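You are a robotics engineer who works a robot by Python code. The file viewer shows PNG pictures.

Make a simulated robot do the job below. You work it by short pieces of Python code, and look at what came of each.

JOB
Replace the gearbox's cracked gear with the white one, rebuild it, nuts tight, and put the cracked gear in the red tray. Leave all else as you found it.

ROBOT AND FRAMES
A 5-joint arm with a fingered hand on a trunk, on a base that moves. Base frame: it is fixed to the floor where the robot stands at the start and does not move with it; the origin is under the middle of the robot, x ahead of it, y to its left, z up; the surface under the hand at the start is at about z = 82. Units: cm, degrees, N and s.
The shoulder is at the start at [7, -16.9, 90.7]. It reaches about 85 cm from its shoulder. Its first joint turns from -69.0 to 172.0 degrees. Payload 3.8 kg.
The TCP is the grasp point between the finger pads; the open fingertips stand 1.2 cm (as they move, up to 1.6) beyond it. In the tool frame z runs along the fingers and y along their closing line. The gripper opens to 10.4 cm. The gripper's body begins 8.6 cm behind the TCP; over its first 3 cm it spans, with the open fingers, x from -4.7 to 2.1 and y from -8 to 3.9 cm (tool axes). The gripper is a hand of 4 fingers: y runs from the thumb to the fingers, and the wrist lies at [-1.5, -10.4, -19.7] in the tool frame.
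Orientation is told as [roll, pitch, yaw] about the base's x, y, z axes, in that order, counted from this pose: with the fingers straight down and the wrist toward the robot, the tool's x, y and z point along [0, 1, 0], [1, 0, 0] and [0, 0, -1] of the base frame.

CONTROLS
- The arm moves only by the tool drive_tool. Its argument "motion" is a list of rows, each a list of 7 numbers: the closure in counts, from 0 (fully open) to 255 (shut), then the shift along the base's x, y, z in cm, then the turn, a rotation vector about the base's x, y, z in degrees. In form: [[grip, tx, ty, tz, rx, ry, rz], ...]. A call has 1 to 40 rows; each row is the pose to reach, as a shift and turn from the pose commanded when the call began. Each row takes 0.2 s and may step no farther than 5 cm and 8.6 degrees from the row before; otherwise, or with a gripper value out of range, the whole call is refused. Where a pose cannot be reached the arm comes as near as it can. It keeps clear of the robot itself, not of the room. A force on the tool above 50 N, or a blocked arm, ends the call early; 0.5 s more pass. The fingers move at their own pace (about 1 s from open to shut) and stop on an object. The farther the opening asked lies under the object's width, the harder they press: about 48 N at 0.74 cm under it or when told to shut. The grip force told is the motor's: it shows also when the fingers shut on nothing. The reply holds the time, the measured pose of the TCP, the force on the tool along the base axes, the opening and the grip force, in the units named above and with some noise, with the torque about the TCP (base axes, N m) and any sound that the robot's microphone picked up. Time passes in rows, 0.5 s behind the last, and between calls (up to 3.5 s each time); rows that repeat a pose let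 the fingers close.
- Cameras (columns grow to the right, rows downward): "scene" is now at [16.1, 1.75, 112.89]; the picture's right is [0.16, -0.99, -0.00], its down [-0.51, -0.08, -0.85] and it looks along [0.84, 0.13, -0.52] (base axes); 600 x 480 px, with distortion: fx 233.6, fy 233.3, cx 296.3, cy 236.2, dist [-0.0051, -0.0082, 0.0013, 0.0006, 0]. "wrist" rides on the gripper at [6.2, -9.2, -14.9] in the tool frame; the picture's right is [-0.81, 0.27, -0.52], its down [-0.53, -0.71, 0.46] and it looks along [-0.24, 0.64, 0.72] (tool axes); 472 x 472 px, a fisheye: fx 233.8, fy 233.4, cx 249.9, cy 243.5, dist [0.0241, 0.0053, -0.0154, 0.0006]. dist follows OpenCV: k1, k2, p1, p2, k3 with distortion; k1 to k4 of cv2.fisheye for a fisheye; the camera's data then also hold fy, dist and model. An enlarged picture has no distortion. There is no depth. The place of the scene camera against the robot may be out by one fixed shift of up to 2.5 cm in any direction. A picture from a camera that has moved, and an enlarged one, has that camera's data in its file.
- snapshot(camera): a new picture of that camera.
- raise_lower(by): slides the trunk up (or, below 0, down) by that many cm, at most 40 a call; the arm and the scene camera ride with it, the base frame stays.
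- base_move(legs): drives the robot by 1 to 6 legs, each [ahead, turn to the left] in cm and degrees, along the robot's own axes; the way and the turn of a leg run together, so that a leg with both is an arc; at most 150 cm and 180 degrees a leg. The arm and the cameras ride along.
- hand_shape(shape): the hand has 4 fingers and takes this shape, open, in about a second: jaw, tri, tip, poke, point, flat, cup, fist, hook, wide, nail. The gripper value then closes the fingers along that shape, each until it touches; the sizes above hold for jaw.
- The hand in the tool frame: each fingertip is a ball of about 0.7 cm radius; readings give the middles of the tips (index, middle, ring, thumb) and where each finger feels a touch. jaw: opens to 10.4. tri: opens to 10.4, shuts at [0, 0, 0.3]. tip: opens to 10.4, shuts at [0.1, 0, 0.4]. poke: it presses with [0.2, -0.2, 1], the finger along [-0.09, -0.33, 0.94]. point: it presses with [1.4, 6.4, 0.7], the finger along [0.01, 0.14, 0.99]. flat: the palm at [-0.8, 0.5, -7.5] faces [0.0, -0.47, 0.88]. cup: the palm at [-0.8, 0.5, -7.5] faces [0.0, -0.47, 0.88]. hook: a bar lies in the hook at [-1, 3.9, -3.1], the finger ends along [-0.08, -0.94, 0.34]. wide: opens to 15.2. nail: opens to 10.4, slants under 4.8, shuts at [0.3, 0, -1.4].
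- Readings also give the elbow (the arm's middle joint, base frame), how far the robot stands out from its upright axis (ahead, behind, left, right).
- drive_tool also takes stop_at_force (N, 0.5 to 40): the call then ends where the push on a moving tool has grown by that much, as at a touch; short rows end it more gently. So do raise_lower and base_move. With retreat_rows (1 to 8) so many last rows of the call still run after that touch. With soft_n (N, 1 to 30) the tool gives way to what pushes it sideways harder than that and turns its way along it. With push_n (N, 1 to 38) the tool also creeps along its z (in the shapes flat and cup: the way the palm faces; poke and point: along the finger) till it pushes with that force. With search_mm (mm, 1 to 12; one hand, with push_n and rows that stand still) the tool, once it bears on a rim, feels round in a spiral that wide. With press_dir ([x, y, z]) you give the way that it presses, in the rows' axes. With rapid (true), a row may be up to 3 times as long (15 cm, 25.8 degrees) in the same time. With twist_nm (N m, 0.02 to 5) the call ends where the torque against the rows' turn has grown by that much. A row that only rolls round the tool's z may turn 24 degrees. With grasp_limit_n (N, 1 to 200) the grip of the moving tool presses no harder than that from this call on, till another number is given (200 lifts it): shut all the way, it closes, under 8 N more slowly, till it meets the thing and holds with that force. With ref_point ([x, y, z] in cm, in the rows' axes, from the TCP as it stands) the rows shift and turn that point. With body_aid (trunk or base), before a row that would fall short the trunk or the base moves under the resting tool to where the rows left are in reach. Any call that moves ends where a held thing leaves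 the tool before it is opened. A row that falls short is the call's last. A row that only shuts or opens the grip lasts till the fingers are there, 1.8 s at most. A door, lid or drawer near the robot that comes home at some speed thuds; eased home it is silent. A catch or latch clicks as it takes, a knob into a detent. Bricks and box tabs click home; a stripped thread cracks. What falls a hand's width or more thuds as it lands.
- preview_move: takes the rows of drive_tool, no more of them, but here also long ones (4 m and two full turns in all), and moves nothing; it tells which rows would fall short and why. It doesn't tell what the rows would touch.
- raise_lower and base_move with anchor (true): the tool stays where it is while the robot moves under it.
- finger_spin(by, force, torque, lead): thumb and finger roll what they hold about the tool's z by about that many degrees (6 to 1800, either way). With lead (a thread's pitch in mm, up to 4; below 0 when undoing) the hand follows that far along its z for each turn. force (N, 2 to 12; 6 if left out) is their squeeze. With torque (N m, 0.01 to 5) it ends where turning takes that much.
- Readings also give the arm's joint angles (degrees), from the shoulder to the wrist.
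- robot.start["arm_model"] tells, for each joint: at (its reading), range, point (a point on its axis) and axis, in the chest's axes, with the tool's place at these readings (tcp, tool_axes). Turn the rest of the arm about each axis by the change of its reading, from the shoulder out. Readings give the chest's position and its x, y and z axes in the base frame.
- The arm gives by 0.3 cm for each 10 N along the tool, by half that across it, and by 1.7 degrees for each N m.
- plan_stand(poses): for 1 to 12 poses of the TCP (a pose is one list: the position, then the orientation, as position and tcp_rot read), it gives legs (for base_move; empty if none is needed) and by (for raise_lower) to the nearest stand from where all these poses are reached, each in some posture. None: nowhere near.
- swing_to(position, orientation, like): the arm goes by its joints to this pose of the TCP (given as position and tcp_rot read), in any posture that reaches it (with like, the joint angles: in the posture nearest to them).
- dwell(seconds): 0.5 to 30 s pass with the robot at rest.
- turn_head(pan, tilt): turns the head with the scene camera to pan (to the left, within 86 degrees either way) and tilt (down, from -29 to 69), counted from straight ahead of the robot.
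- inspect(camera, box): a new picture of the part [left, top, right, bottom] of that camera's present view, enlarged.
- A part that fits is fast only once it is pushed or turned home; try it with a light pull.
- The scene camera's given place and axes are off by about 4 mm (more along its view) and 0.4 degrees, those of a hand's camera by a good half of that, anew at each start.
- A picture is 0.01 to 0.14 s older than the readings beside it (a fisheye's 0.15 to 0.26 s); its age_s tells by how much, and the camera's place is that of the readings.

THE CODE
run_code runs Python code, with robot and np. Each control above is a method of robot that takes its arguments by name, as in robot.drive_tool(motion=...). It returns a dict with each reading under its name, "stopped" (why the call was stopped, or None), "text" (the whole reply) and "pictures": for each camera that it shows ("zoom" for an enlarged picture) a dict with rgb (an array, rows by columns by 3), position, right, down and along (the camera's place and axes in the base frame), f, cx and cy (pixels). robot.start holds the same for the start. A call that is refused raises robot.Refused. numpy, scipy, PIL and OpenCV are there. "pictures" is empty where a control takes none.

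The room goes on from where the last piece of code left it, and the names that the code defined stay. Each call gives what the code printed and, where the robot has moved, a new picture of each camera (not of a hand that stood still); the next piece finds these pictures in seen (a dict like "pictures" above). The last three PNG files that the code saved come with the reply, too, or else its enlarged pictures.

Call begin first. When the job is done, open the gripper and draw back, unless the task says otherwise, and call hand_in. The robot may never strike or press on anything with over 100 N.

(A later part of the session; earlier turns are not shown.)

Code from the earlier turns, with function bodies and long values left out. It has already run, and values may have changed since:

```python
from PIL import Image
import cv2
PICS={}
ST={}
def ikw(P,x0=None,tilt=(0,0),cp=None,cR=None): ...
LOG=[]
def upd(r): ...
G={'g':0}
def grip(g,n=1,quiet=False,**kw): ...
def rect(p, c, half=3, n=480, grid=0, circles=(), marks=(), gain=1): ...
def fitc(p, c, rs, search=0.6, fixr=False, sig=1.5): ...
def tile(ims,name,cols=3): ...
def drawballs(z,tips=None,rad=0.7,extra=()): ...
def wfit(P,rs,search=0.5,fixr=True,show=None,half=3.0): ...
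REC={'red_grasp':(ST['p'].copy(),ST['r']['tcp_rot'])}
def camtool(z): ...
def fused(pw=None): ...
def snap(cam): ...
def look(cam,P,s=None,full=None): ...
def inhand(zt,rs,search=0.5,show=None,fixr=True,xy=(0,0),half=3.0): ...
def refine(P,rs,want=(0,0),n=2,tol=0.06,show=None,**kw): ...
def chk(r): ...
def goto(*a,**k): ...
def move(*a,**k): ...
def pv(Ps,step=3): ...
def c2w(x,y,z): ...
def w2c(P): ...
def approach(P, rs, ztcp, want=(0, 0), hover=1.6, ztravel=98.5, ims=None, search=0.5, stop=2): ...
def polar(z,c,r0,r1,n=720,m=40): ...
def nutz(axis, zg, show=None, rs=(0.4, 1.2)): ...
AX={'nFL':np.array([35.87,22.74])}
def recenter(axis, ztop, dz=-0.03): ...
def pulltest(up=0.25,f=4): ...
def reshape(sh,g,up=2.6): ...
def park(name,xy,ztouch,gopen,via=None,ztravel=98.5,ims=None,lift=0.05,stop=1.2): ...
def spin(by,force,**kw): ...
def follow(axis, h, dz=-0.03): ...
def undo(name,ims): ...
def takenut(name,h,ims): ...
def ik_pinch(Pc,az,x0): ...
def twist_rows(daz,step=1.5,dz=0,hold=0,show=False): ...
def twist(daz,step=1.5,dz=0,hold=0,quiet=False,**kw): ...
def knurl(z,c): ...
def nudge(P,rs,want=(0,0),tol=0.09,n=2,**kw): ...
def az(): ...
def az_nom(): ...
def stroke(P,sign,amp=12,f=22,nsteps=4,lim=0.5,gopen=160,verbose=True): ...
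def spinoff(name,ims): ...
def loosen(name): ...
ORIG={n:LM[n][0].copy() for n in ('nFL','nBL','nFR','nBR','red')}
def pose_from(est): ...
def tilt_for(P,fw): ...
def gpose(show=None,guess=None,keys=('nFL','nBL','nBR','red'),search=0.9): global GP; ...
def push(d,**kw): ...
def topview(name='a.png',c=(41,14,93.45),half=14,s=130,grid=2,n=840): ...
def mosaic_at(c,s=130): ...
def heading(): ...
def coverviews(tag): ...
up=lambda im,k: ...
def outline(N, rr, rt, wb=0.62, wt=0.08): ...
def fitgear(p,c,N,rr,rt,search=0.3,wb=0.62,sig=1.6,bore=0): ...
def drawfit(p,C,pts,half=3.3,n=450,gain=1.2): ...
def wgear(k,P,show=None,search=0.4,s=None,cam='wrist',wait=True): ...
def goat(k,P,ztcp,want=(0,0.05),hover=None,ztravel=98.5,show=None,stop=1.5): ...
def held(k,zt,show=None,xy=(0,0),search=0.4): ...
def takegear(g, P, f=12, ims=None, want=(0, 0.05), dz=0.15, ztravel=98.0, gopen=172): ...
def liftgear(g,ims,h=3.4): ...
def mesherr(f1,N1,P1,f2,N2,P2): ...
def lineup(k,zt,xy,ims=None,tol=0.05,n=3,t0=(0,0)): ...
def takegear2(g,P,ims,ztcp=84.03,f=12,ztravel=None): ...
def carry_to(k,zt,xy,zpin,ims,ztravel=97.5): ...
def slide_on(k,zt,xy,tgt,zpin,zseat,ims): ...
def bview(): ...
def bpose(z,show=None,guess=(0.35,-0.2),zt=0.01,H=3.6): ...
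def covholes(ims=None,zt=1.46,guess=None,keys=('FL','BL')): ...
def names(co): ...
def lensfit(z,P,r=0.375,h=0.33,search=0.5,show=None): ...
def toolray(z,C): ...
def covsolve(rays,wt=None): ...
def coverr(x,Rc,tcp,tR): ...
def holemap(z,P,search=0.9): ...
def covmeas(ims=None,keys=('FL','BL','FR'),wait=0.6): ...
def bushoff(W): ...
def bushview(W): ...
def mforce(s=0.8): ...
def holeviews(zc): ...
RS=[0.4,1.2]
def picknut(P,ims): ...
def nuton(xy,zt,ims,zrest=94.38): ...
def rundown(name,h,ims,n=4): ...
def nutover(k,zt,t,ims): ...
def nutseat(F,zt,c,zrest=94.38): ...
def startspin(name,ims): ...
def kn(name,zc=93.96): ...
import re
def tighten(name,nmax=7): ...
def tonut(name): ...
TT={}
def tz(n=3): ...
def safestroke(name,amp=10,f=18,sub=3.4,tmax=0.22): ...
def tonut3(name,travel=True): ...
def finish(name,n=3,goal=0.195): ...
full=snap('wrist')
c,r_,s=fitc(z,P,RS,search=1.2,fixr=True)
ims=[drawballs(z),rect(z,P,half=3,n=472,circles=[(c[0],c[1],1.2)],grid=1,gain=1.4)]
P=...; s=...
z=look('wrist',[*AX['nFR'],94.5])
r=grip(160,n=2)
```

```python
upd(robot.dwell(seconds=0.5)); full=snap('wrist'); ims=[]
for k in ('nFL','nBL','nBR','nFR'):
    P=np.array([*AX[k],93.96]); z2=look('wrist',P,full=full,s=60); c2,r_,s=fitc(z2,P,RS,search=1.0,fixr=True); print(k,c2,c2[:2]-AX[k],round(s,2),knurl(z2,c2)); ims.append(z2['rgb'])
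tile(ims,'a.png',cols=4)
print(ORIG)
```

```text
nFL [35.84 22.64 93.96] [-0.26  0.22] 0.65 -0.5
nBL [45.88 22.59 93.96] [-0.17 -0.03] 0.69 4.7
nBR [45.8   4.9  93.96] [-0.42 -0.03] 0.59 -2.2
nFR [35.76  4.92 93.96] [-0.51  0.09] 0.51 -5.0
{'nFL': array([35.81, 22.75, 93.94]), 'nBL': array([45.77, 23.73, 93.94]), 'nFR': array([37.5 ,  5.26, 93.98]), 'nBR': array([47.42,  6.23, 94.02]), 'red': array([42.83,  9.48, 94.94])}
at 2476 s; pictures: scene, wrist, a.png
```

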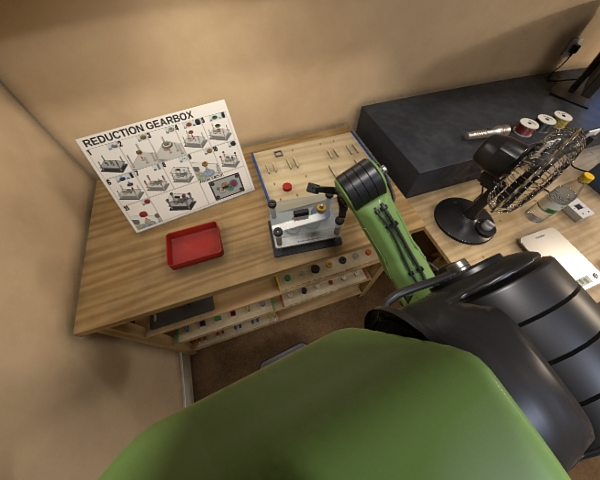

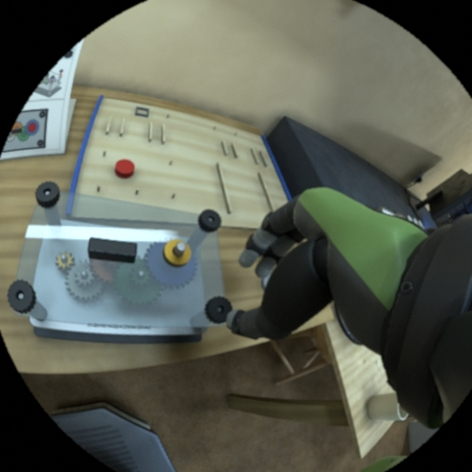

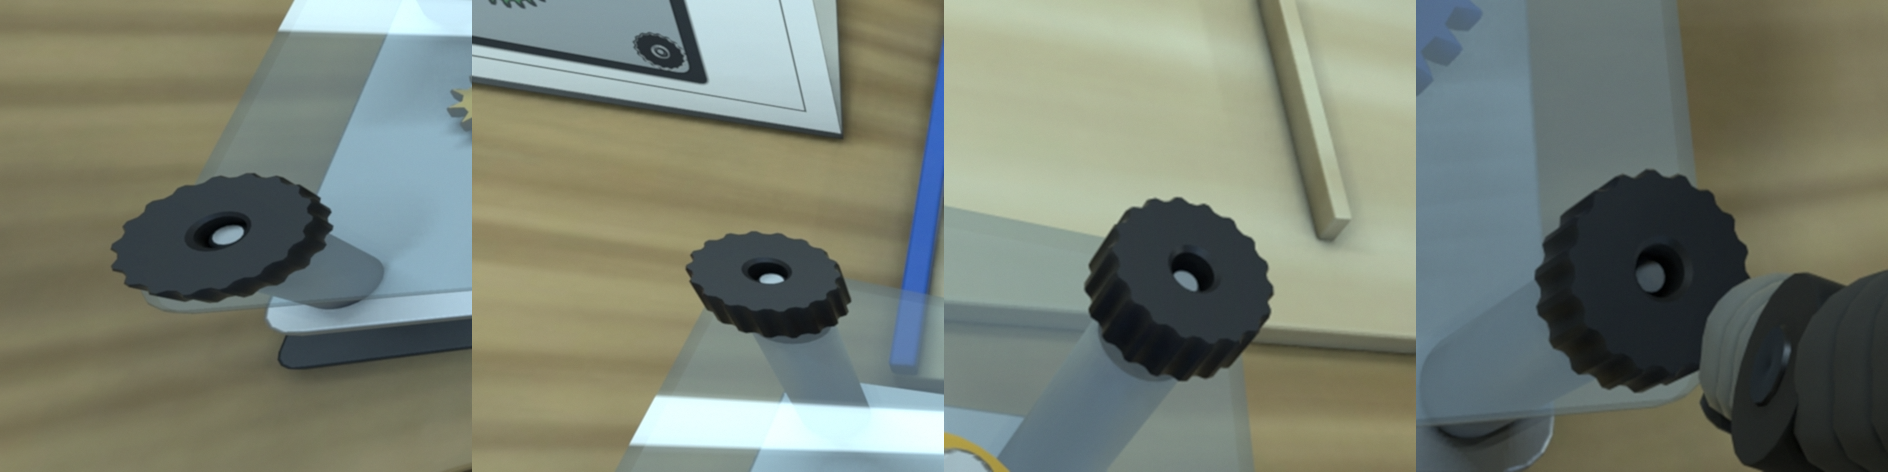

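```python
AX.update({'nFL':np.array([35.9,22.5]),'nBL':np.array([45.9,22.55]),'nBR':np.array([45.82,4.88]),'nFR':np.array([35.78,4.88])})
upd(robot.hand_shape(shape='tip')); G['g']=0; grip(160,quiet=True)
def tighten(name,nmax=7,need=2,by=60):
    k0,c,z=kn(name); out=[]; small=0
    for i in range(nmax):
        r=spin(by,12); k1,c,z=kn(name); d=(k0-k1+2)%20-2; k0=k1
        m=re.search(r'about ([\d.]+) N m',r['stopped'] or ''); out.append((round(d,1),m and float(m.group(1))))
        if r.get('heard'): print('HEARD',r['heard']); break
        small=small+1 if (d<1.8 and m and float(m.group(1))>=0.15) else 0
        if small>=need: break
    print(name,out,c); return out
tonut('nFR'); TT['nFR']=tighten('nFR')
tonut('nBL'); TT['nBL']=tighten('nBL')
Image.fromarray(kn('nBL')[2]['rgb']).save('a.png')
```

```text
wrist fit [35.75  4.9  93.96] [0.4 1.2] 0.54 tool [0.18 0.01 1.56]
p [35.92, 4.88, 93.95] rot [0.1, 0.0, -25.1] F [-0.6, -1.2, -0.1] T [0.02, 0.03, -0.01] w 3.8 gf 0.0  {'stops so far': '1, the hardest at 63 N'}
wrist fit [35.85  4.86 93.96] [0.4 1.2] 0.56 tool [-0.04  0.   -0.03]
wrist fit [35.87  4.87 93.96] [0.4 1.2] 0.56 tool [-0.03 -0.   -0.01]
spin 60 12 -> 44.0 2 it turns too hard, or the strokes slip, at about 0.19 N m None w 3.05
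spin 60 12 -> 45.0 2 it turns too hard, or the strokes slip, at about 0.23 N m None w 3.16
spin 60 12 -> 57.0 4 None None w 2.81
spin 60 12 -> 48.0 3 it turns too hard, or the strokes slip, at about 0.19 N m None w 3.09
spin 60 12 -> 41.0 2 it turns too hard, or the strokes slip, at about 0.23 N m None w 2.95
spin 60 12 -> 43.0 2 it turns too hard, or the strokes slip, at about 0.21 N m None w 2.95
spin 60 12 -> 58.0 4 None None w 3.04
nFR [(2.1, 0.19), (2.7, 0.23), (1.4, None), (1.8, 0.19), (6.8, 0.23), (2.2, 0.21), (4.6, None)] [35.85  4.88 93.96]
wrist fit [45.98 22.49 93.96] [0.4 1.2] 0.57 tool [-0.01  0.1   1.62]
p [46.05, 22.52, 93.94] rot [0.1, 0.1, 15.3] F [0.3, 0.9, -0.7] T [-0.01, 0.01, 0.0] w 3.94 gf 0.1  {'stops so far': '1, the hardest at 63 N'}
wrist fit [46.01 22.47 93.96] [0.4 1.2] 0.58 tool [-0.05  0.03 -0.05]
wrist fit [46.   22.47 93.96] [0.4 1.2] 0.58 tool [-0.04  0.03 -0.05]
spin 60 12 -> 40.0 2 it turns too hard, or the strokes slip, at about 0.21 N m None w 3.26
spin 60 12 -> 43.0 2 it turns too hard, or the strokes slip, at about 0.24 N m None w 3.15
spin 60 12 -> 40.0 2 it turns too hard, or the strokes slip, at about 0.22 N m None w 3.33
spin 60 12 -> 40.0 2 it turns too hard, or the strokes slip, at about 0.20 N m None w 3.08
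nBL [(3.4, 0.21), (5.1, 0.24), (0.5, 0.22), (0.0, 0.2)] [45.97 22.52 93.96]
at 2591 s; pictures: scene, wrist, a.png
```

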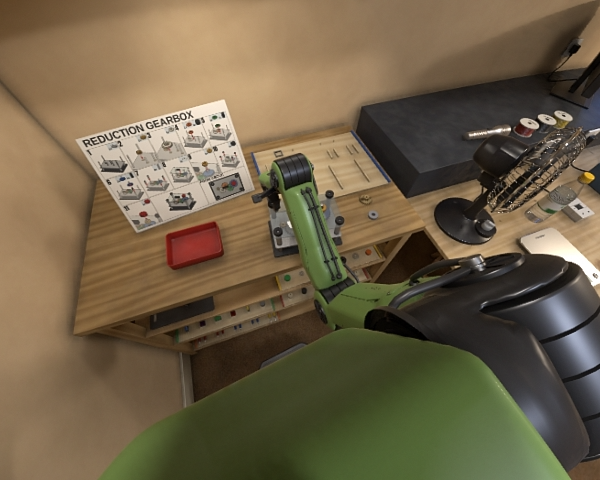

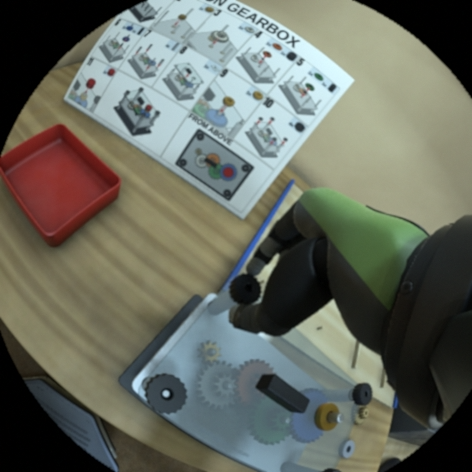

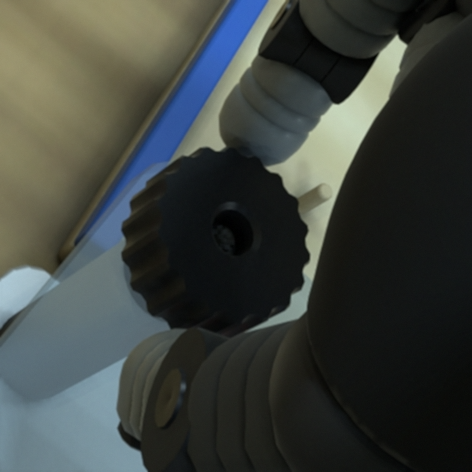

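```python
tonut('nFL'); TT['nFL']=tighten('nFL',nmax=5)
ims=[kn('nFL')[2]['rgb']]
tonut('nBR'); TT['nBR']=tighten('nBR',nmax=5)
ims.append(kn('nBR')[2]['rgb']); tile(ims,'a.png')
print([ (l['time_s'],l['heard']) for l in LOG if l.get('heard')])
```

```text
wrist fit [36.06 22.6  93.96] [0.4 1.2] 0.6 tool [-0.04  0.2   1.65]
p [35.98, 22.58, 94.0] rot [0.1, 0.0, 21.1] F [0.0, -0.6, -0.2] T [0.0, 0.0, -0.03] w 3.81 gf 0.0  {'stops so far': '1, the hardest at 63 N'}
wrist fit [36.07 22.57 93.96] [0.4 1.2] 0.63 tool [-0.07  0.02  0.04]
wrist fit [36.07 22.57 93.96] [0.4 1.2] 0.63 tool [-0.07  0.02  0.05]
spin 60 12 -> 43.0 2 it turns too hard, or the strokes slip, at about 0.19 N m None w 3.22
spin 60 12 -> 40.0 2 it turns too hard, or the strokes slip, at about 0.19 N m None w 3.29
spin 60 12 -> 39.0 2 it turns too hard, or the strokes slip, at about 0.19 N m None w 3.32
spin 60 12 -> 62.0 4 None None w 2.96
spin 60 12 -> 60.0 4 None None w 2.89
nFL [(11.1, 0.19), (3.7, 0.19), (0.4, 0.19), (2.0, None), (0.1, None)] [36.08 22.6  93.96]
wrist fit [45.77  4.78 93.96] [0.4 1.2] 0.59 tool [ 0.02 -0.02  1.55]
p [45.89, 4.72, 94.01] rot [0.1, -0.3, -24.0] F [-0.3, 0.4, -0.2] T [0.01, -0.01, 0.02] w 3.96 gf 0.2  {'stops so far': '1, the hardest at 63 N'}
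wrist fit [45.8   4.79 93.96] [0.4 1.2] 0.6 tool [ 0.07 -0.08 -0.02]
wrist fit [45.81  4.79 93.96] [0.4 1.2] 0.6 tool [ 0.07 -0.07 -0.01]
wrist fit [45.8   4.8  93.96] [0.4 1.2] 0.6 tool [-0.    0.02 -0.03]
spin 60 12 -> 59.0 4 None None w 2.97
spin 60 12 -> 59.0 4 None None w 2.92
spin 60 12 -> 44.0 2 it turns too hard, or the strokes slip, at about 0.19 N m None w 3.35
spin 60 12 -> 40.0 2 it turns too hard, or the strokes slip, at about 0.21 N m None w 3.22
nBR [(-1.8, None), (2.0, None), (0.9, 0.19), (1.2, 0.21)] [45.8   4.78 93.96]
[(229.3, 'pop')]
at 2699 s; pictures: scene, wrist, a.png
```

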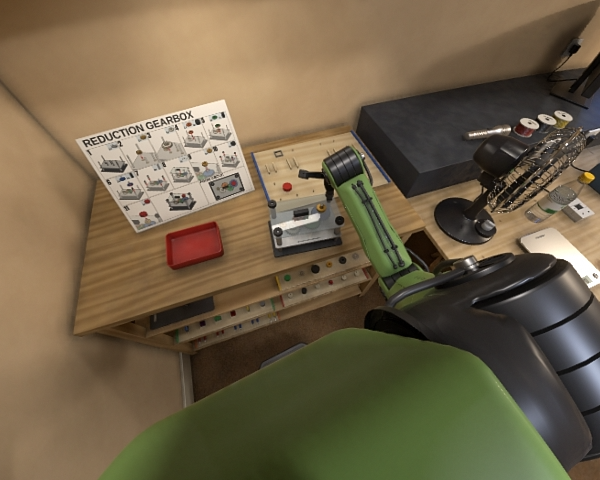

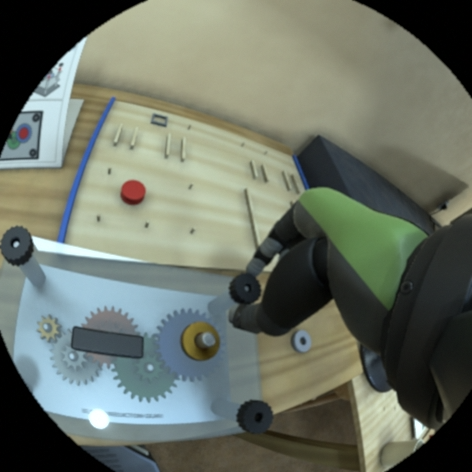

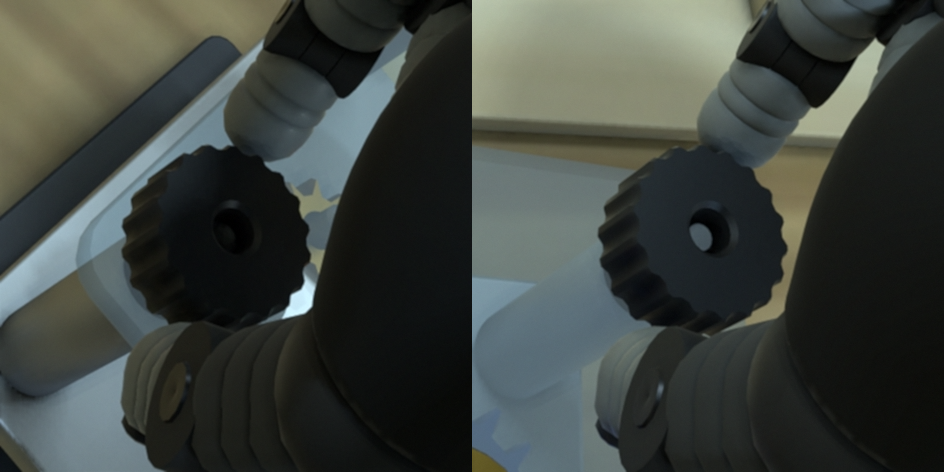

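```python
for i in range(152,176):
    l=LOG[i]
    if 'position' in l: print(i,l['time_s'],l['shape'],l['position'],l['tcp_rot'],'w',l['grip_width'],'gf',l['gripper_force'],'F',l.get('mean force',l['force']),l.get('touch'),l.get('heard'),(l['stopped'] or '')[:30])
print(REC['red_grasp'],REC['red_park'])
reshape('tri',147,up=4.3)
r=goto([[43,1,98.5]],step=1.5,quiet=True); upd(robot.dwell(seconds=0.5))
ims=[]
P=np.array([41.65,8.55,93.35]); z=look('wrist',P,s=70); c,r_,s=fitc(z,P,[1.37],search=0.5,fixr=True); print('bush',c,s); ims.append(rect(z,P,half=2,n=470,circles=[(c[0],c[1],1.37)],grid=0.5))
P=np.array([c[0],c[1],94.65]); c2,r_,s=fitc(z,P,[0.36],search=0.3,fixr=True); print('shaft',c2,s); ims.append(rect(z,P,half=2,n=470,circles=[(c2[0],c2[1],0.36)],grid=0.5))
r=goto([[60.8,15.5,98.5]],step=2,quiet=True); upd(robot.dwell(seconds=0.5))
P=np.array([60.8,15.5,84.35]); z=look('wrist',P,s=70); c3,r_,s=fitc(z,P,[1.62],search=0.6,fixr=False); print('pulley',c3,r_,s); ims.append(rect(z,P,half=2.5,n=470,circles=[(c3[0],c3[1],r_[0])],grid=0.5))
tile(ims,'a.png')
```

```text
152 216.6 tri [42.79, 9.42, 96.75] [-0.2, 0.0, -5.2] w 4.38 gf 0.1 F [-1.2, 0.5, 0.7] None None 
153 217.1 tri [42.78, 9.4, 96.76] [-0.2, 0.0, -5.2] w 4.38 gf 0.1 F [0.29, -0.25, -0.47] None None 
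154 217.8 tri [42.78, 9.57, 96.64] [-0.1, -0.1, -4.7] w 4.38 gf 0.1 F [-0.1, 0.0, -0.2] None None 
155 218.3 tri [42.79, 9.57, 96.64] [-0.1, -0.1, -4.7] w 4.38 gf 0.1 F [0.37, 0.19, -0.35] None None 
156 218.7 tri [42.98, 9.47, 96.65] [-0.2, -0.1, -4.8] w 4.38 gf 0.0 F [-0.2, -0.6, -0.4] None None 
157 219.2 tri [42.99, 9.47, 96.65] [-0.2, -0.1, -4.8] w 4.38 gf 0.1 F [-0.07, -0.11, 0.01] None None 
158 219.8 tri [42.78, 9.54, 96.75] [-0.1, -0.1, -4.7] w 4.38 gf 0.0 F [0.2, 0.2, 0.1] None None 
159 222.1 tri [42.8, 9.52, 94.55] [0.1, 0.1, -4.6] w 4.38 gf 0.0 F [0.3, 0.7, 0.2] None None 
160 222.6 tri [42.79, 9.49, 94.54] [0.0, 0.1, -4.6] w 4.38 gf 0.1 F [0.12, 0.04, -0.03] None None 
161 224.3 tri [42.82, 9.48, 94.57] [0.0, 0.0, -4.6] w 2.62 gf 11.1 F [0.06, -0.02, 0.01] [[0.66, 1.62, 0.44], [-0.68, 1.61, 0.28], None, [-0.05, -1.59, 0.16]] None 
162 224.8 tri [42.82, 9.49, 94.57] [0.0, 0.0, -4.6] w 2.6 gf 11.8 F [0.0, 0.03, -0.34] [[0.69, 1.6, 0.4], [-0.68, 1.62, 0.28], None, [-0.02, -1.58, 0.17]] None 
163 226.4 tri [42.88, 9.58, 95.18] [0.0, 0.0, -4.6] w 2.59 gf 11.2 F [0.02, 0.42, -0.66] [[0.71, 1.6, 0.43], [-0.74, 1.6, 0.29], None, [-0.06, -1.62, 0.2]] None 
164 226.9 tri [42.88, 9.58, 95.18] [0.0, 0.0, -4.6] w 2.59 gf 11.3 F [0.39, -0.04, -0.72] [[0.83, 1.62, 0.45], [-0.64, 1.58, 0.27], None, [-0.1, -1.59, 0.23]] None 
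165 229.3 tri [42.81, 9.62, 96.69] [-0.1, -0.1, -4.6] w 2.52 gf 15.5 F [0.0, 0.5, -0.3] [[0.67, 1.61, 0.29], [-0.72, 1.53, 0.45], None, [-0.11, -1.56, 0.06]] pop 
166 230.9 tri [42.82, 9.59, 99.62] [0.0, 0.0, -5.3] w 2.52 gf 16.0 F [-1.0, 0.1, 0.0] [[0.71, 1.55, 0.29], [-0.72, 1.63, 0.37], None, [-0.03, -1.6, 0.16]] None 
167 233.4 tri [60.4, 15.47, 99.64] [0.1, 0.0, 5.1] w 2.52 gf 15.8 F [0.4, -0.2, 0.0] [[0.72, 1.57, 0.35], [-0.75, 1.7, 0.39], None, [-0.04, -1.57, 0.09]] None 
168 235.8 tri [60.56, 15.54, 85.11] [0.1, 0.0, 5.1] w 2.52 gf 16.3 F [-0.9, -0.7, -0.1] [[0.84, 1.6, 0.29], [-0.7, 1.77, 0.43], None, [0.03, -1.59, 0.11]] None 
169 238.7 tri [60.51, 15.55, 84.09] [0.1, 0.0, 5.1] w 2.52 gf 16.2 F [0.4, 0.2, -0.3] [[0.78, 1.56, 0.36], [-0.68, 1.76, 0.45], None, [0.01, -1.61, 0.08]] None stopped in row 12: the force o
170 240.4 tri [60.51, 15.54, 84.09] [0.1, 0.0, 5.1] w 3.86 gf 0.1 F [-0.26, 0.01, 0.58] None None 
171 242.4 tri [60.49, 15.46, 87.09] [0.1, 0.0, 5.1] w 4.34 gf 0.0 F [0.4, -0.1, -0.1] None None 
172 245.7 tri [46.06, 20.1, 99.15] [0.0, -0.5, 17.8] w 4.34 gf 0.1 F [0.2, -0.1, 1.3] None None 
173 246.6 tip [46.07, 20.1, 99.16] [0.2, -0.3, 17.8] w 9.75 gf 0.1 F [0.9, -0.3, -0.4] None None 
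174 248.4 tip [46.08, 20.09, 99.15] [0.2, -0.2, 17.8] w 3.55 gf 0.0 F [0.0, -0.15, -0.07] None None 
175 249.4 tip [42.49, 20.9, 98.72] [0.0, 0.0, 21.7] w 3.56 gf 0.1 F [-0.9, 0.5, 0.5] None None 
(array([42.82,  9.49, 94.57]), [0.0, 0.0, -4.6]) (array([60.47, 15.51, 84.07]), [0.1, 0.0, 5.1])
bush [41.62  8.59 93.35] 0.464394695999855
shaft [41.57  8.64 94.65] 0.3473989831051032
pulley [60.79 15.42 84.35] [1.7] 0.4020647663101009
at 2710 s; pictures: scene, wrist, a.png
```

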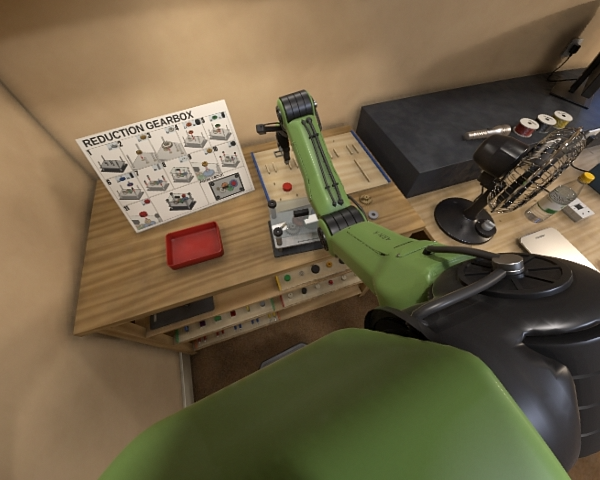

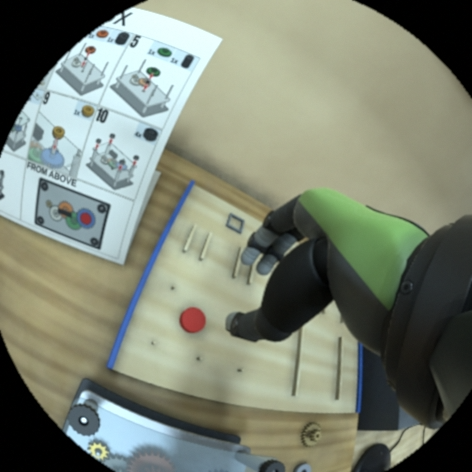

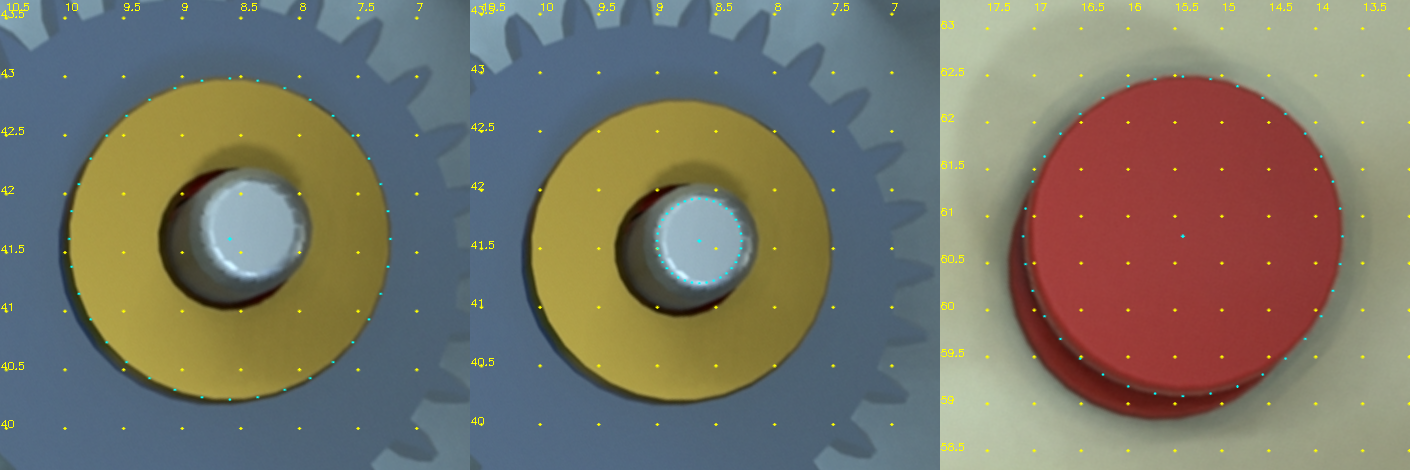

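```python
ims=[]
RP=[1.66]
P=np.array([60.75,15.45,84.44])
c,t,z=approach(P,RP,84.12,want=(0,0.05),ztravel=None,hover=1.8,stop=1.5)
if np.linalg.norm(t[:2]-[0,0.05])>0.15: c,t,z=nudge(P,RP,want=(0,0.05),n=1)
r=grip(255,n=6,grasp_limit_n=13); print(r['fingertips'])
c,t,z=wfit(P,RP,show=ims); ztP=t[2]
r=move([0,0,0.8],step=0.15,stop_at_force=3,hold=3,tilt=(0,0)); upd(robot.dwell(seconds=1.5))
t,c=inhand(ztP,RP,show=None)
x,t_,R,_=ikw(np.array([41.58,8.62,96])); tgt=np.array([41.58,8.62])-(R@np.array([t[0],t[1],0]))[:2]
p=ST['p']; r=goto([[p[0],p[1],99],[tgt[0],tgt[1],99]],step=1.5); upd(robot.dwell(seconds=0.5))
t,c=inhand(ztP,RP,show=ims)
P=np.array([41.58,8.62,94.65]); z=look('wrist',P,s=70); ims.append(rect(z,P,half=2,n=470,grid=0.5,circles=[(41.58,8.62,0.36)]))
tile(ims,'a.png')
```

```text
wrist fit [60.75 15.47 84.44] [1.66] 0.39 tool [0.06 0.   1.68]
p [60.79, 15.45, 84.21] rot [0.1, 0.1, 0.0] F [0.4, 0.3, -1.0] T [-0.01, 0.03, 0.02] w 4.44 gf 0.1  {'stops so far': '1, the hardest at 63 N'}
wrist fit [60.75 15.49 84.44] [1.66] 0.29 tool [ 0.   -0.02 -0.25]
p [60.8, 15.46, 84.24] rot [0.1, 0.1, 0.0] F [-0.1, 0.3, 0.5] T [0.02, 0.02, -0.01] w 2.71 gf 11.6  {'mean force': [-0.12, -0.04, -0.11], 'touch': [[0.68, 1.64, 0.23], [-0.81, 1.44, 0.34], None, [0.01, -1.71, 0.09]], 'stops so far': '1, the hardest at 63 N'}
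[[0.8, 1.9, 0.4], [-0.91, 1.92, 0.45], [-2.46, -0.46, -6.42], [0.03, -2.19, 0.3]]
wrist fit [60.86 15.4  84.44] [1.66] 0.26 tool [-0.08  0.08 -0.25]
p [60.78, 15.46, 85.0] rot [0.0, 0.1, 0.0] F [-0.3, 0.2, -0.7] T [-0.01, 0.03, -0.01] w 2.78 gf 12.8  {'mean force': [0.0, -0.02, -0.01], 'touch': [[0.71, 1.57, 0.2], [-0.7, 1.5, 0.34], None, [-0.06, -1.74, 0.07]], 'stops so far': '1, the hardest at 63 N'}
in hand [-0.08  0.08 -0.25] [1.66] 0.27 world [60.77 15.33 85.24]
p [41.3, 8.52, 99.0] rot [-0.2, 0.1, -17.2] F [-0.1, -0.1, -0.7] T [0.0, -0.03, -0.01] w 2.78 gf 13.1  {'touch': [[0.71, 1.61, 0.36], [-0.68, 1.6, 0.26], None, [0.04, -1.49, 0.08]], 'stops so far': '1, the hardest at 63 N'}
in hand [-0.08  0.09 -0.25] [1.66] 0.26 world [41.39  8.43 99.21]
at 2727 s; pictures: scene, wrist, a.png
```

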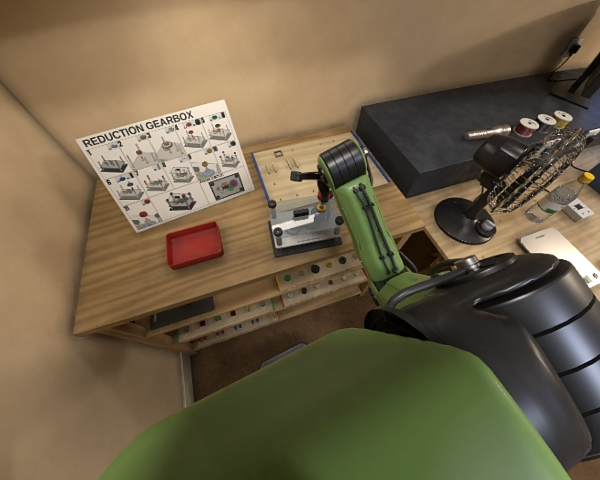

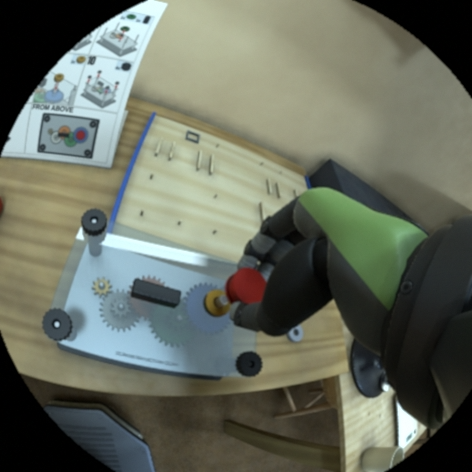

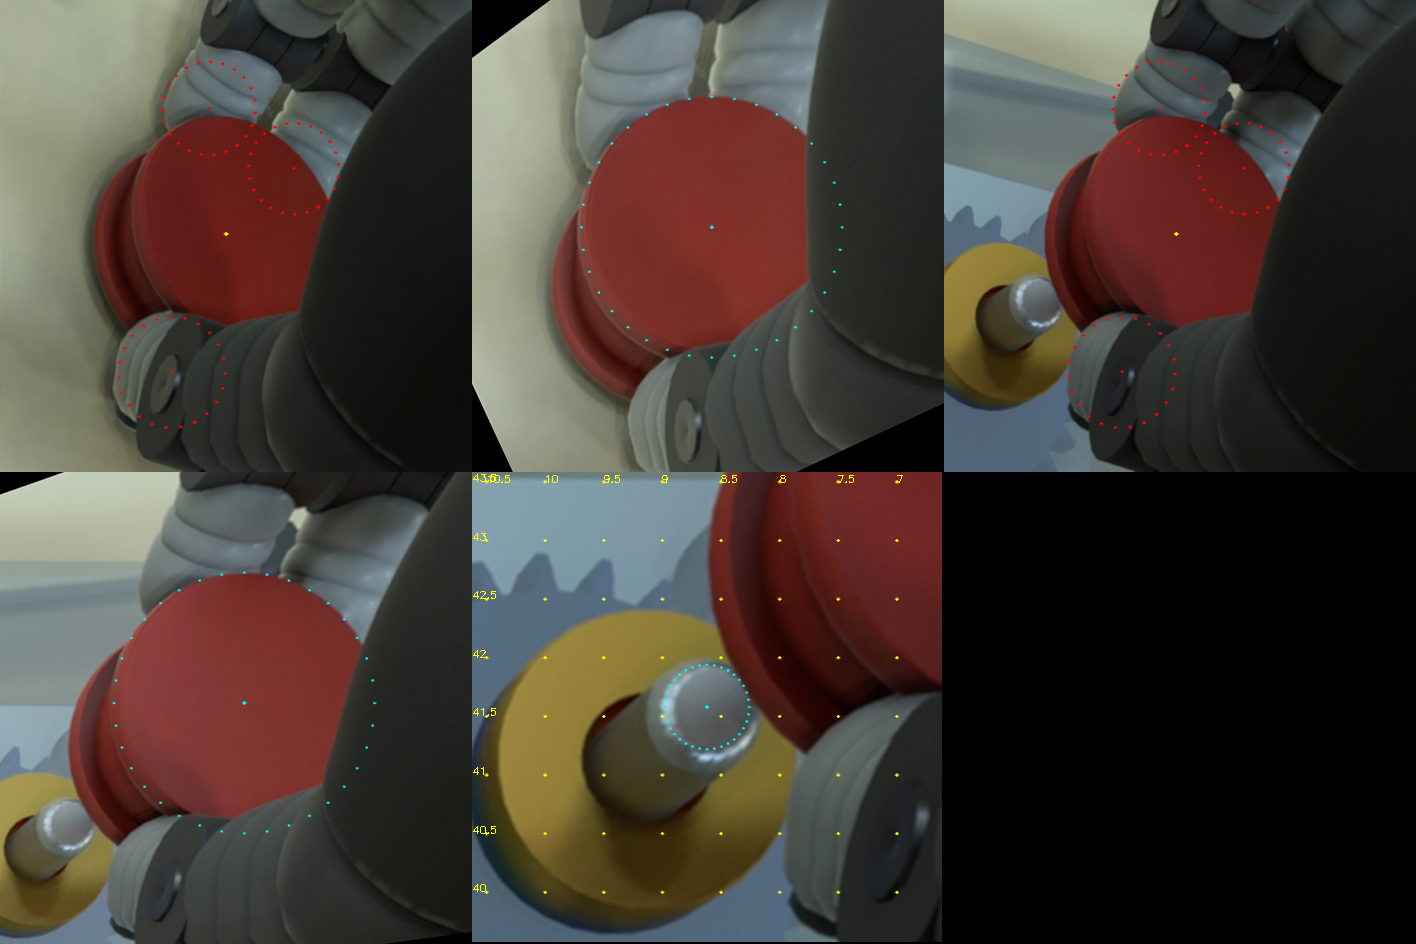

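```python
ims=[]
xy=np.array([41.58,8.58])
t,c=inhand(ztP,RP); r=move([xy[0]-c[0],xy[1]-c[1],96.65-c[2]],step=0.4,tilt=(0,0),stop_at_force=2.5,quiet=True)
for i in range(3):
    upd(robot.dwell(seconds=0.5)); t,c=inhand(ztP,RP); e=np.array([xy[0]-c[0],xy[1]-c[1],0])
    if np.linalg.norm(e)<0.07 or i==2: break
    move(e*0.8,quiet=True,tilt=(0,0))
r=move([0,0,94.85-c[2]],step=0.06,tilt=(0,0),stop_at_force=2.8)
F=mforce(); t,c=inhand(ztP,RP,show=ims); print('F',F,ST['r'].get('heard'))
zz=look('scene',[41.6,8.6,94],s=30); ims.append(cv2.resize(zz['rgb'],(470,376)))
tile(ims,'a.png')
```

```text
in hand [-0.08  0.09 -0.25] [1.66] 0.26 world [41.39  8.43 99.21]
in hand [-0.07  0.1  -0.25] [1.66] 0.26 world [41.71  8.64 96.65]
in hand [-0.05  0.09 -0.25] [1.66] 0.26 world [41.56  8.65 96.6 ]
in hand [-0.07  0.1  -0.25] [1.66] 0.26 world [41.58  8.61 96.65]
p [41.64, 8.64, 94.73] rot [0.0, 0.0, -15.0] F [0.7, 0.6, 0.3] T [-0.01, -0.05, -0.01] w 2.55 gf 13.0  {'touch': [[0.72, 1.53, 0.22], [-0.75, 1.45, 0.43], None, [0.06, -1.66, 0.15]], 'heard': 'snap', 'stops so far': '1, the hardest at 63 N'}
in hand [-0.11  0.1  -0.25] [1.66] 0.26 world [41.61  8.49 94.89]
F [ 1.5  -0.49  0.64] None
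at 2738 s; pictures: scene, wrist, a.png
```

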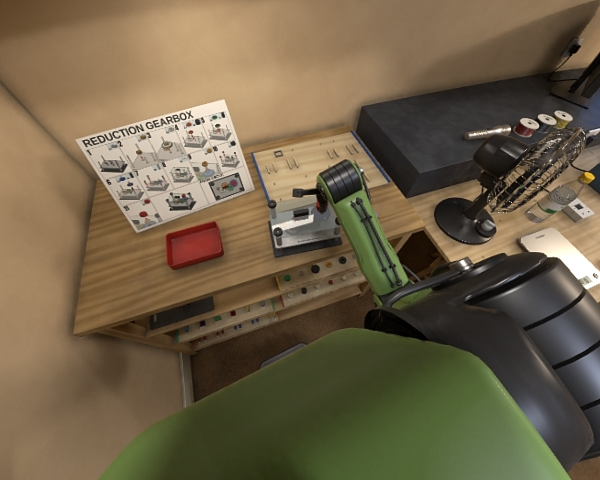

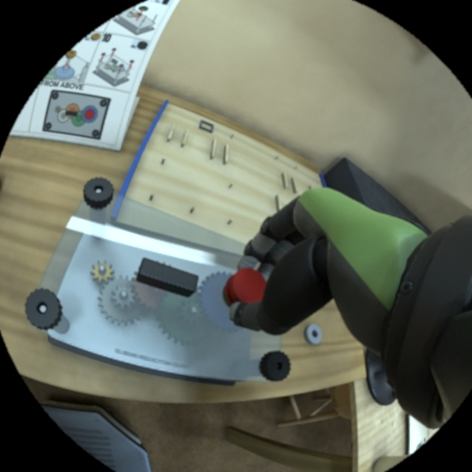

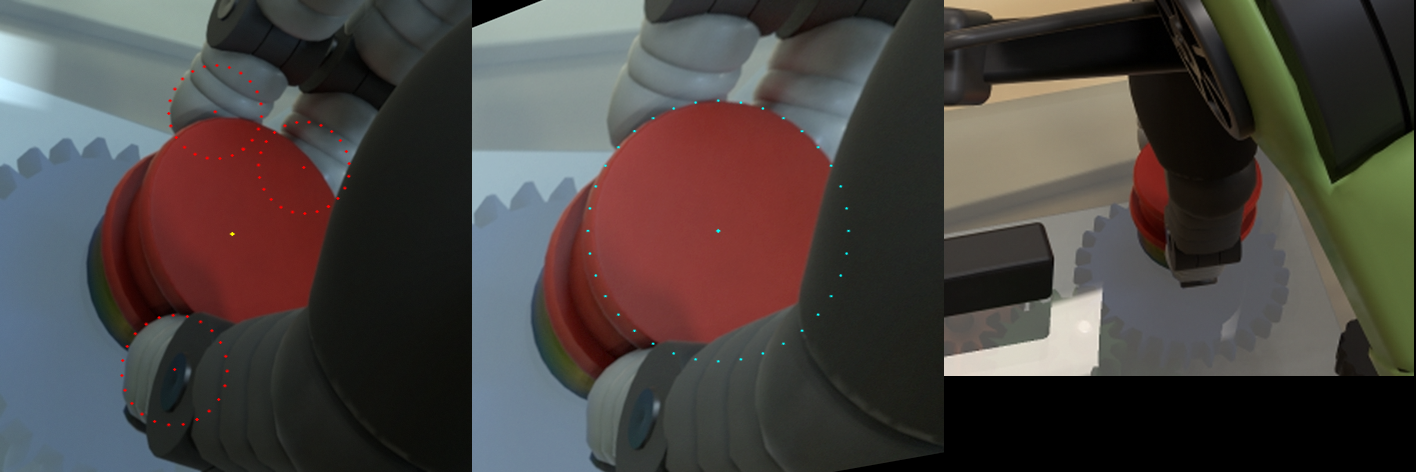

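```python
ims=[]
r=move([0.07,-0.02,-0.35],step=0.05,tilt=(0,0),stop_at_force=4); F=mforce(); print(fused()[0],F)
def blueview():
    P=np.array([41.6,8.6,91.0]); z=look('wrist',P+[-1,2,0],s=60); return rect(z,P+[-0.5,2,0],half=2.2,n=470,grid=0.5)
ims.append(blueview())
p=fused()[0]
r=move([0,0,94.97-p[2]],step=0.05,tilt=(0,0),stop_at_force=8,hold=2); F=mforce(2.0); print(fused()[0],F)
ims.append(blueview())
r=move([0,0,-0.55],step=0.05,tilt=(0,0),stop_at_force=3); F=mforce(); print(fused()[0],F)
ims.append(blueview())
tile(ims,'a.png')
```

```text
p [41.53, 8.72, 94.66] rot [-0.2, 0.2, -15.1] F [0.7, 0.1, 0.7] T [-0.03, -0.02, -0.01] w 2.61 gf 13.2 STOP:stopped in row 6: the force on the tool changed by as much as was asked; the commanded pose now lies on the row's line, as far along as the tool got {'touch': [[0.72, 1.65, 0.14], [-0.75, 1.5, 0.34], None, [0.04, -1.8, 0.04]], 'stops so far': '1, the hardest at 63 N', 'stopped in row 6': "the force on the tool changed by as much as was asked; the commanded pose now lies on the row's line, as far along as the tool got"}
[41.51  8.7  94.62] [ 1.27 -0.28  1.85]
p [41.62, 8.65, 94.91] rot [-0.2, 0.1, -15.1] F [2.0, -1.6, -1.6] T [-0.03, -0.08, 0.02] w 2.63 gf 12.9  {'mean force': [1.3, -0.35, -1.57], 'touch': [[0.72, 1.53, 0.22], [-0.82, 1.58, 0.41], None, [-0.01, -1.64, -0.01]], 'stops so far': '1, the hardest at 63 N'}
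[41.59  8.64 94.89] [ 1.28 -0.19 -1.28]
p [41.61, 8.59, 94.73] rot [-0.1, 0.0, -15.0] F [2.4, 1.3, -0.3] T [-0.03, -0.08, 0.0] w 2.55 gf 12.4 STOP:stopped in row 8: the force on the tool changed by as much as was asked; the commanded pose now lies on the row's line, as far along as the tool got {'touch': [[0.68, 1.62, 0.36], [-0.79, 1.6, 0.42], None, [-0.11, -1.61, 0.0]], 'stops so far': '1, the hardest at 63 N', 'stopped in row 8': "the force on the tool changed by as much as was asked; the commanded pose now lies on the row's line, as far along as the tool got"}
[41.56  8.62 94.65] [ 2.49 -0.79  0.31]
at 2748 s; pictures: scene, wrist, a.png
```

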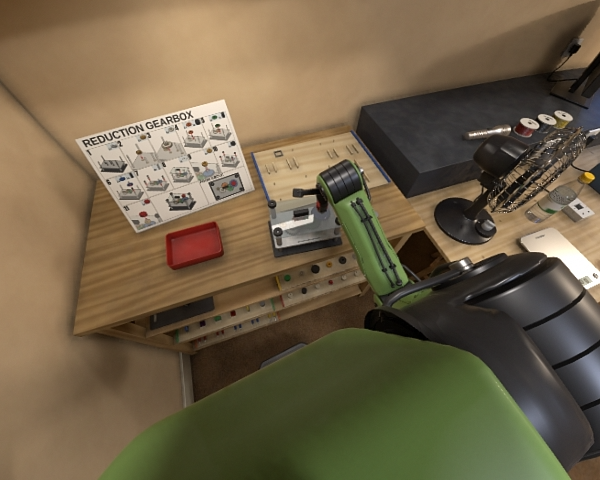

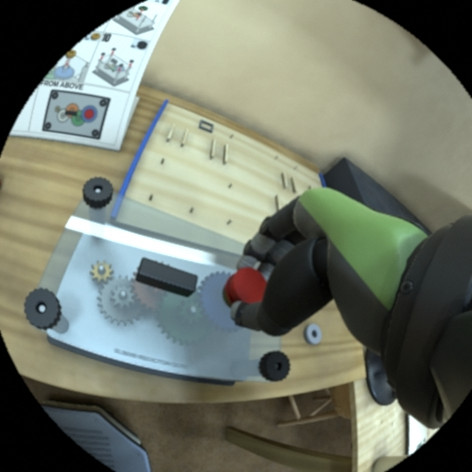

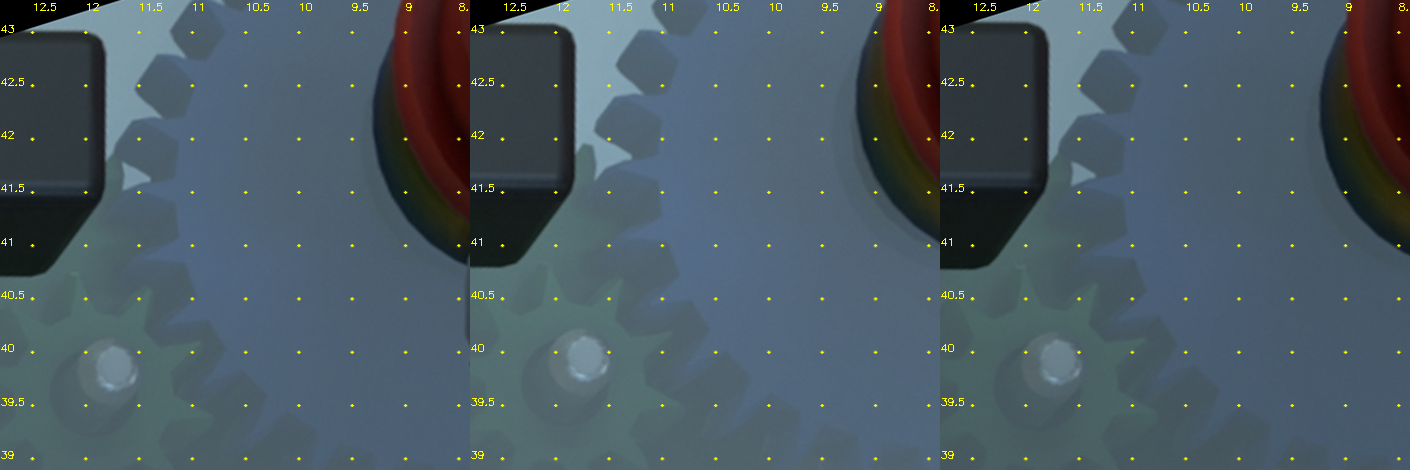

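```python
ims=[]
r=move([0.13,-0.04,0],quiet=True,tilt=(0,0)); F=mforce(); print(F)
r=move([0,0,-0.4],step=0.05,tilt=(0,0),stop_at_force=4.5); F=mforce(); print(fused()[0],F)
ims.append(blueview())
r=move([0,0,0.08],quiet=True,tilt=(0,0))
r=grip(140,n=2); ims.append(blueview())
r=move([0,0,4.2],step=0.4,tilt=(0,0),stop_at_force=3)
r=goto([[52,-9,99]],step=2,quiet=True); upd(robot.dwell(seconds=0.5))
tile(ims,'a.png')
p=mosaic_at([41,14,92],s=100); PICS['done1']=p
ims=[rect(p,[41,14,93.5],half=11.5,n=900,grid=2)]
ims.append(rect(PICS['g1'],[41.7,14.6,93.5],half=11.5,n=900,grid=2))
tile(ims,'b.png',cols=2)
for k in AX:
    c,r_,s=fitc(p,np.array([*AX[k],93.85]),RS,search=0.6,fixr=True); print(k,c,c[:2]-AX[k])
print(fitc(p,np.array([41.6,8.55,94.8]),[1.66],search=0.6,fixr=True))
```

```text
[ 1.62 -0.6   0.62]
p [41.67, 8.56, 94.59] rot [0.0, 0.0, -15.5] F [0.8, -0.2, 1.5] T [0.0, -0.04, 0.02] w 2.73 gf 13.1 STOP:stopped in row 8: the force on the tool changed by as much as was asked; the commanded pose now lies on the row's line, as far along as the tool got {'touch': [[0.75, 1.51, 0.32], [-0.82, 1.63, 0.39], None, [0.03, -1.68, 0.03]], 'stops so far': '1, the hardest at 63 N', 'stopped in row 8': "the force on the tool changed by as much as was asked; the commanded pose now lies on the row's line, as far along as the tool got"}
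[41.69  8.6  94.55] [ 1.13 -0.65  1.12]
p [41.68, 8.73, 94.6] rot [0.1, 0.1, -15.4] F [-0.1, -0.7, -0.1] T [0.01, 0.03, 0.02] w 4.74 gf 0.0  {'mean force': [0.36, -0.27, -0.09], 'stops so far': '1, the hardest at 63 N'}
p [41.67, 8.72, 98.74] rot [-0.1, -0.1, -16.5] F [0.0, -0.8, -0.2] T [-0.02, 0.0, 0.0] w 4.75 gf 0.1  {'stops so far': '1, the hardest at 63 N'}
nFL [35.89 22.45 93.85] [-0.18 -0.12]
nBL [45.91 22.4  93.85] [-0.09 -0.07]
nBR [45.83  4.76 93.85] [ 0.04 -0.04]
nFR [35.81  4.83 93.85] [-0.06 -0.04]
(array([41.59,  8.48, 94.8 ]), array([1.66]), np.float64(0.3307219505941096))
at 2761 s; pictures: scene, wrist, a.png, b.png
```

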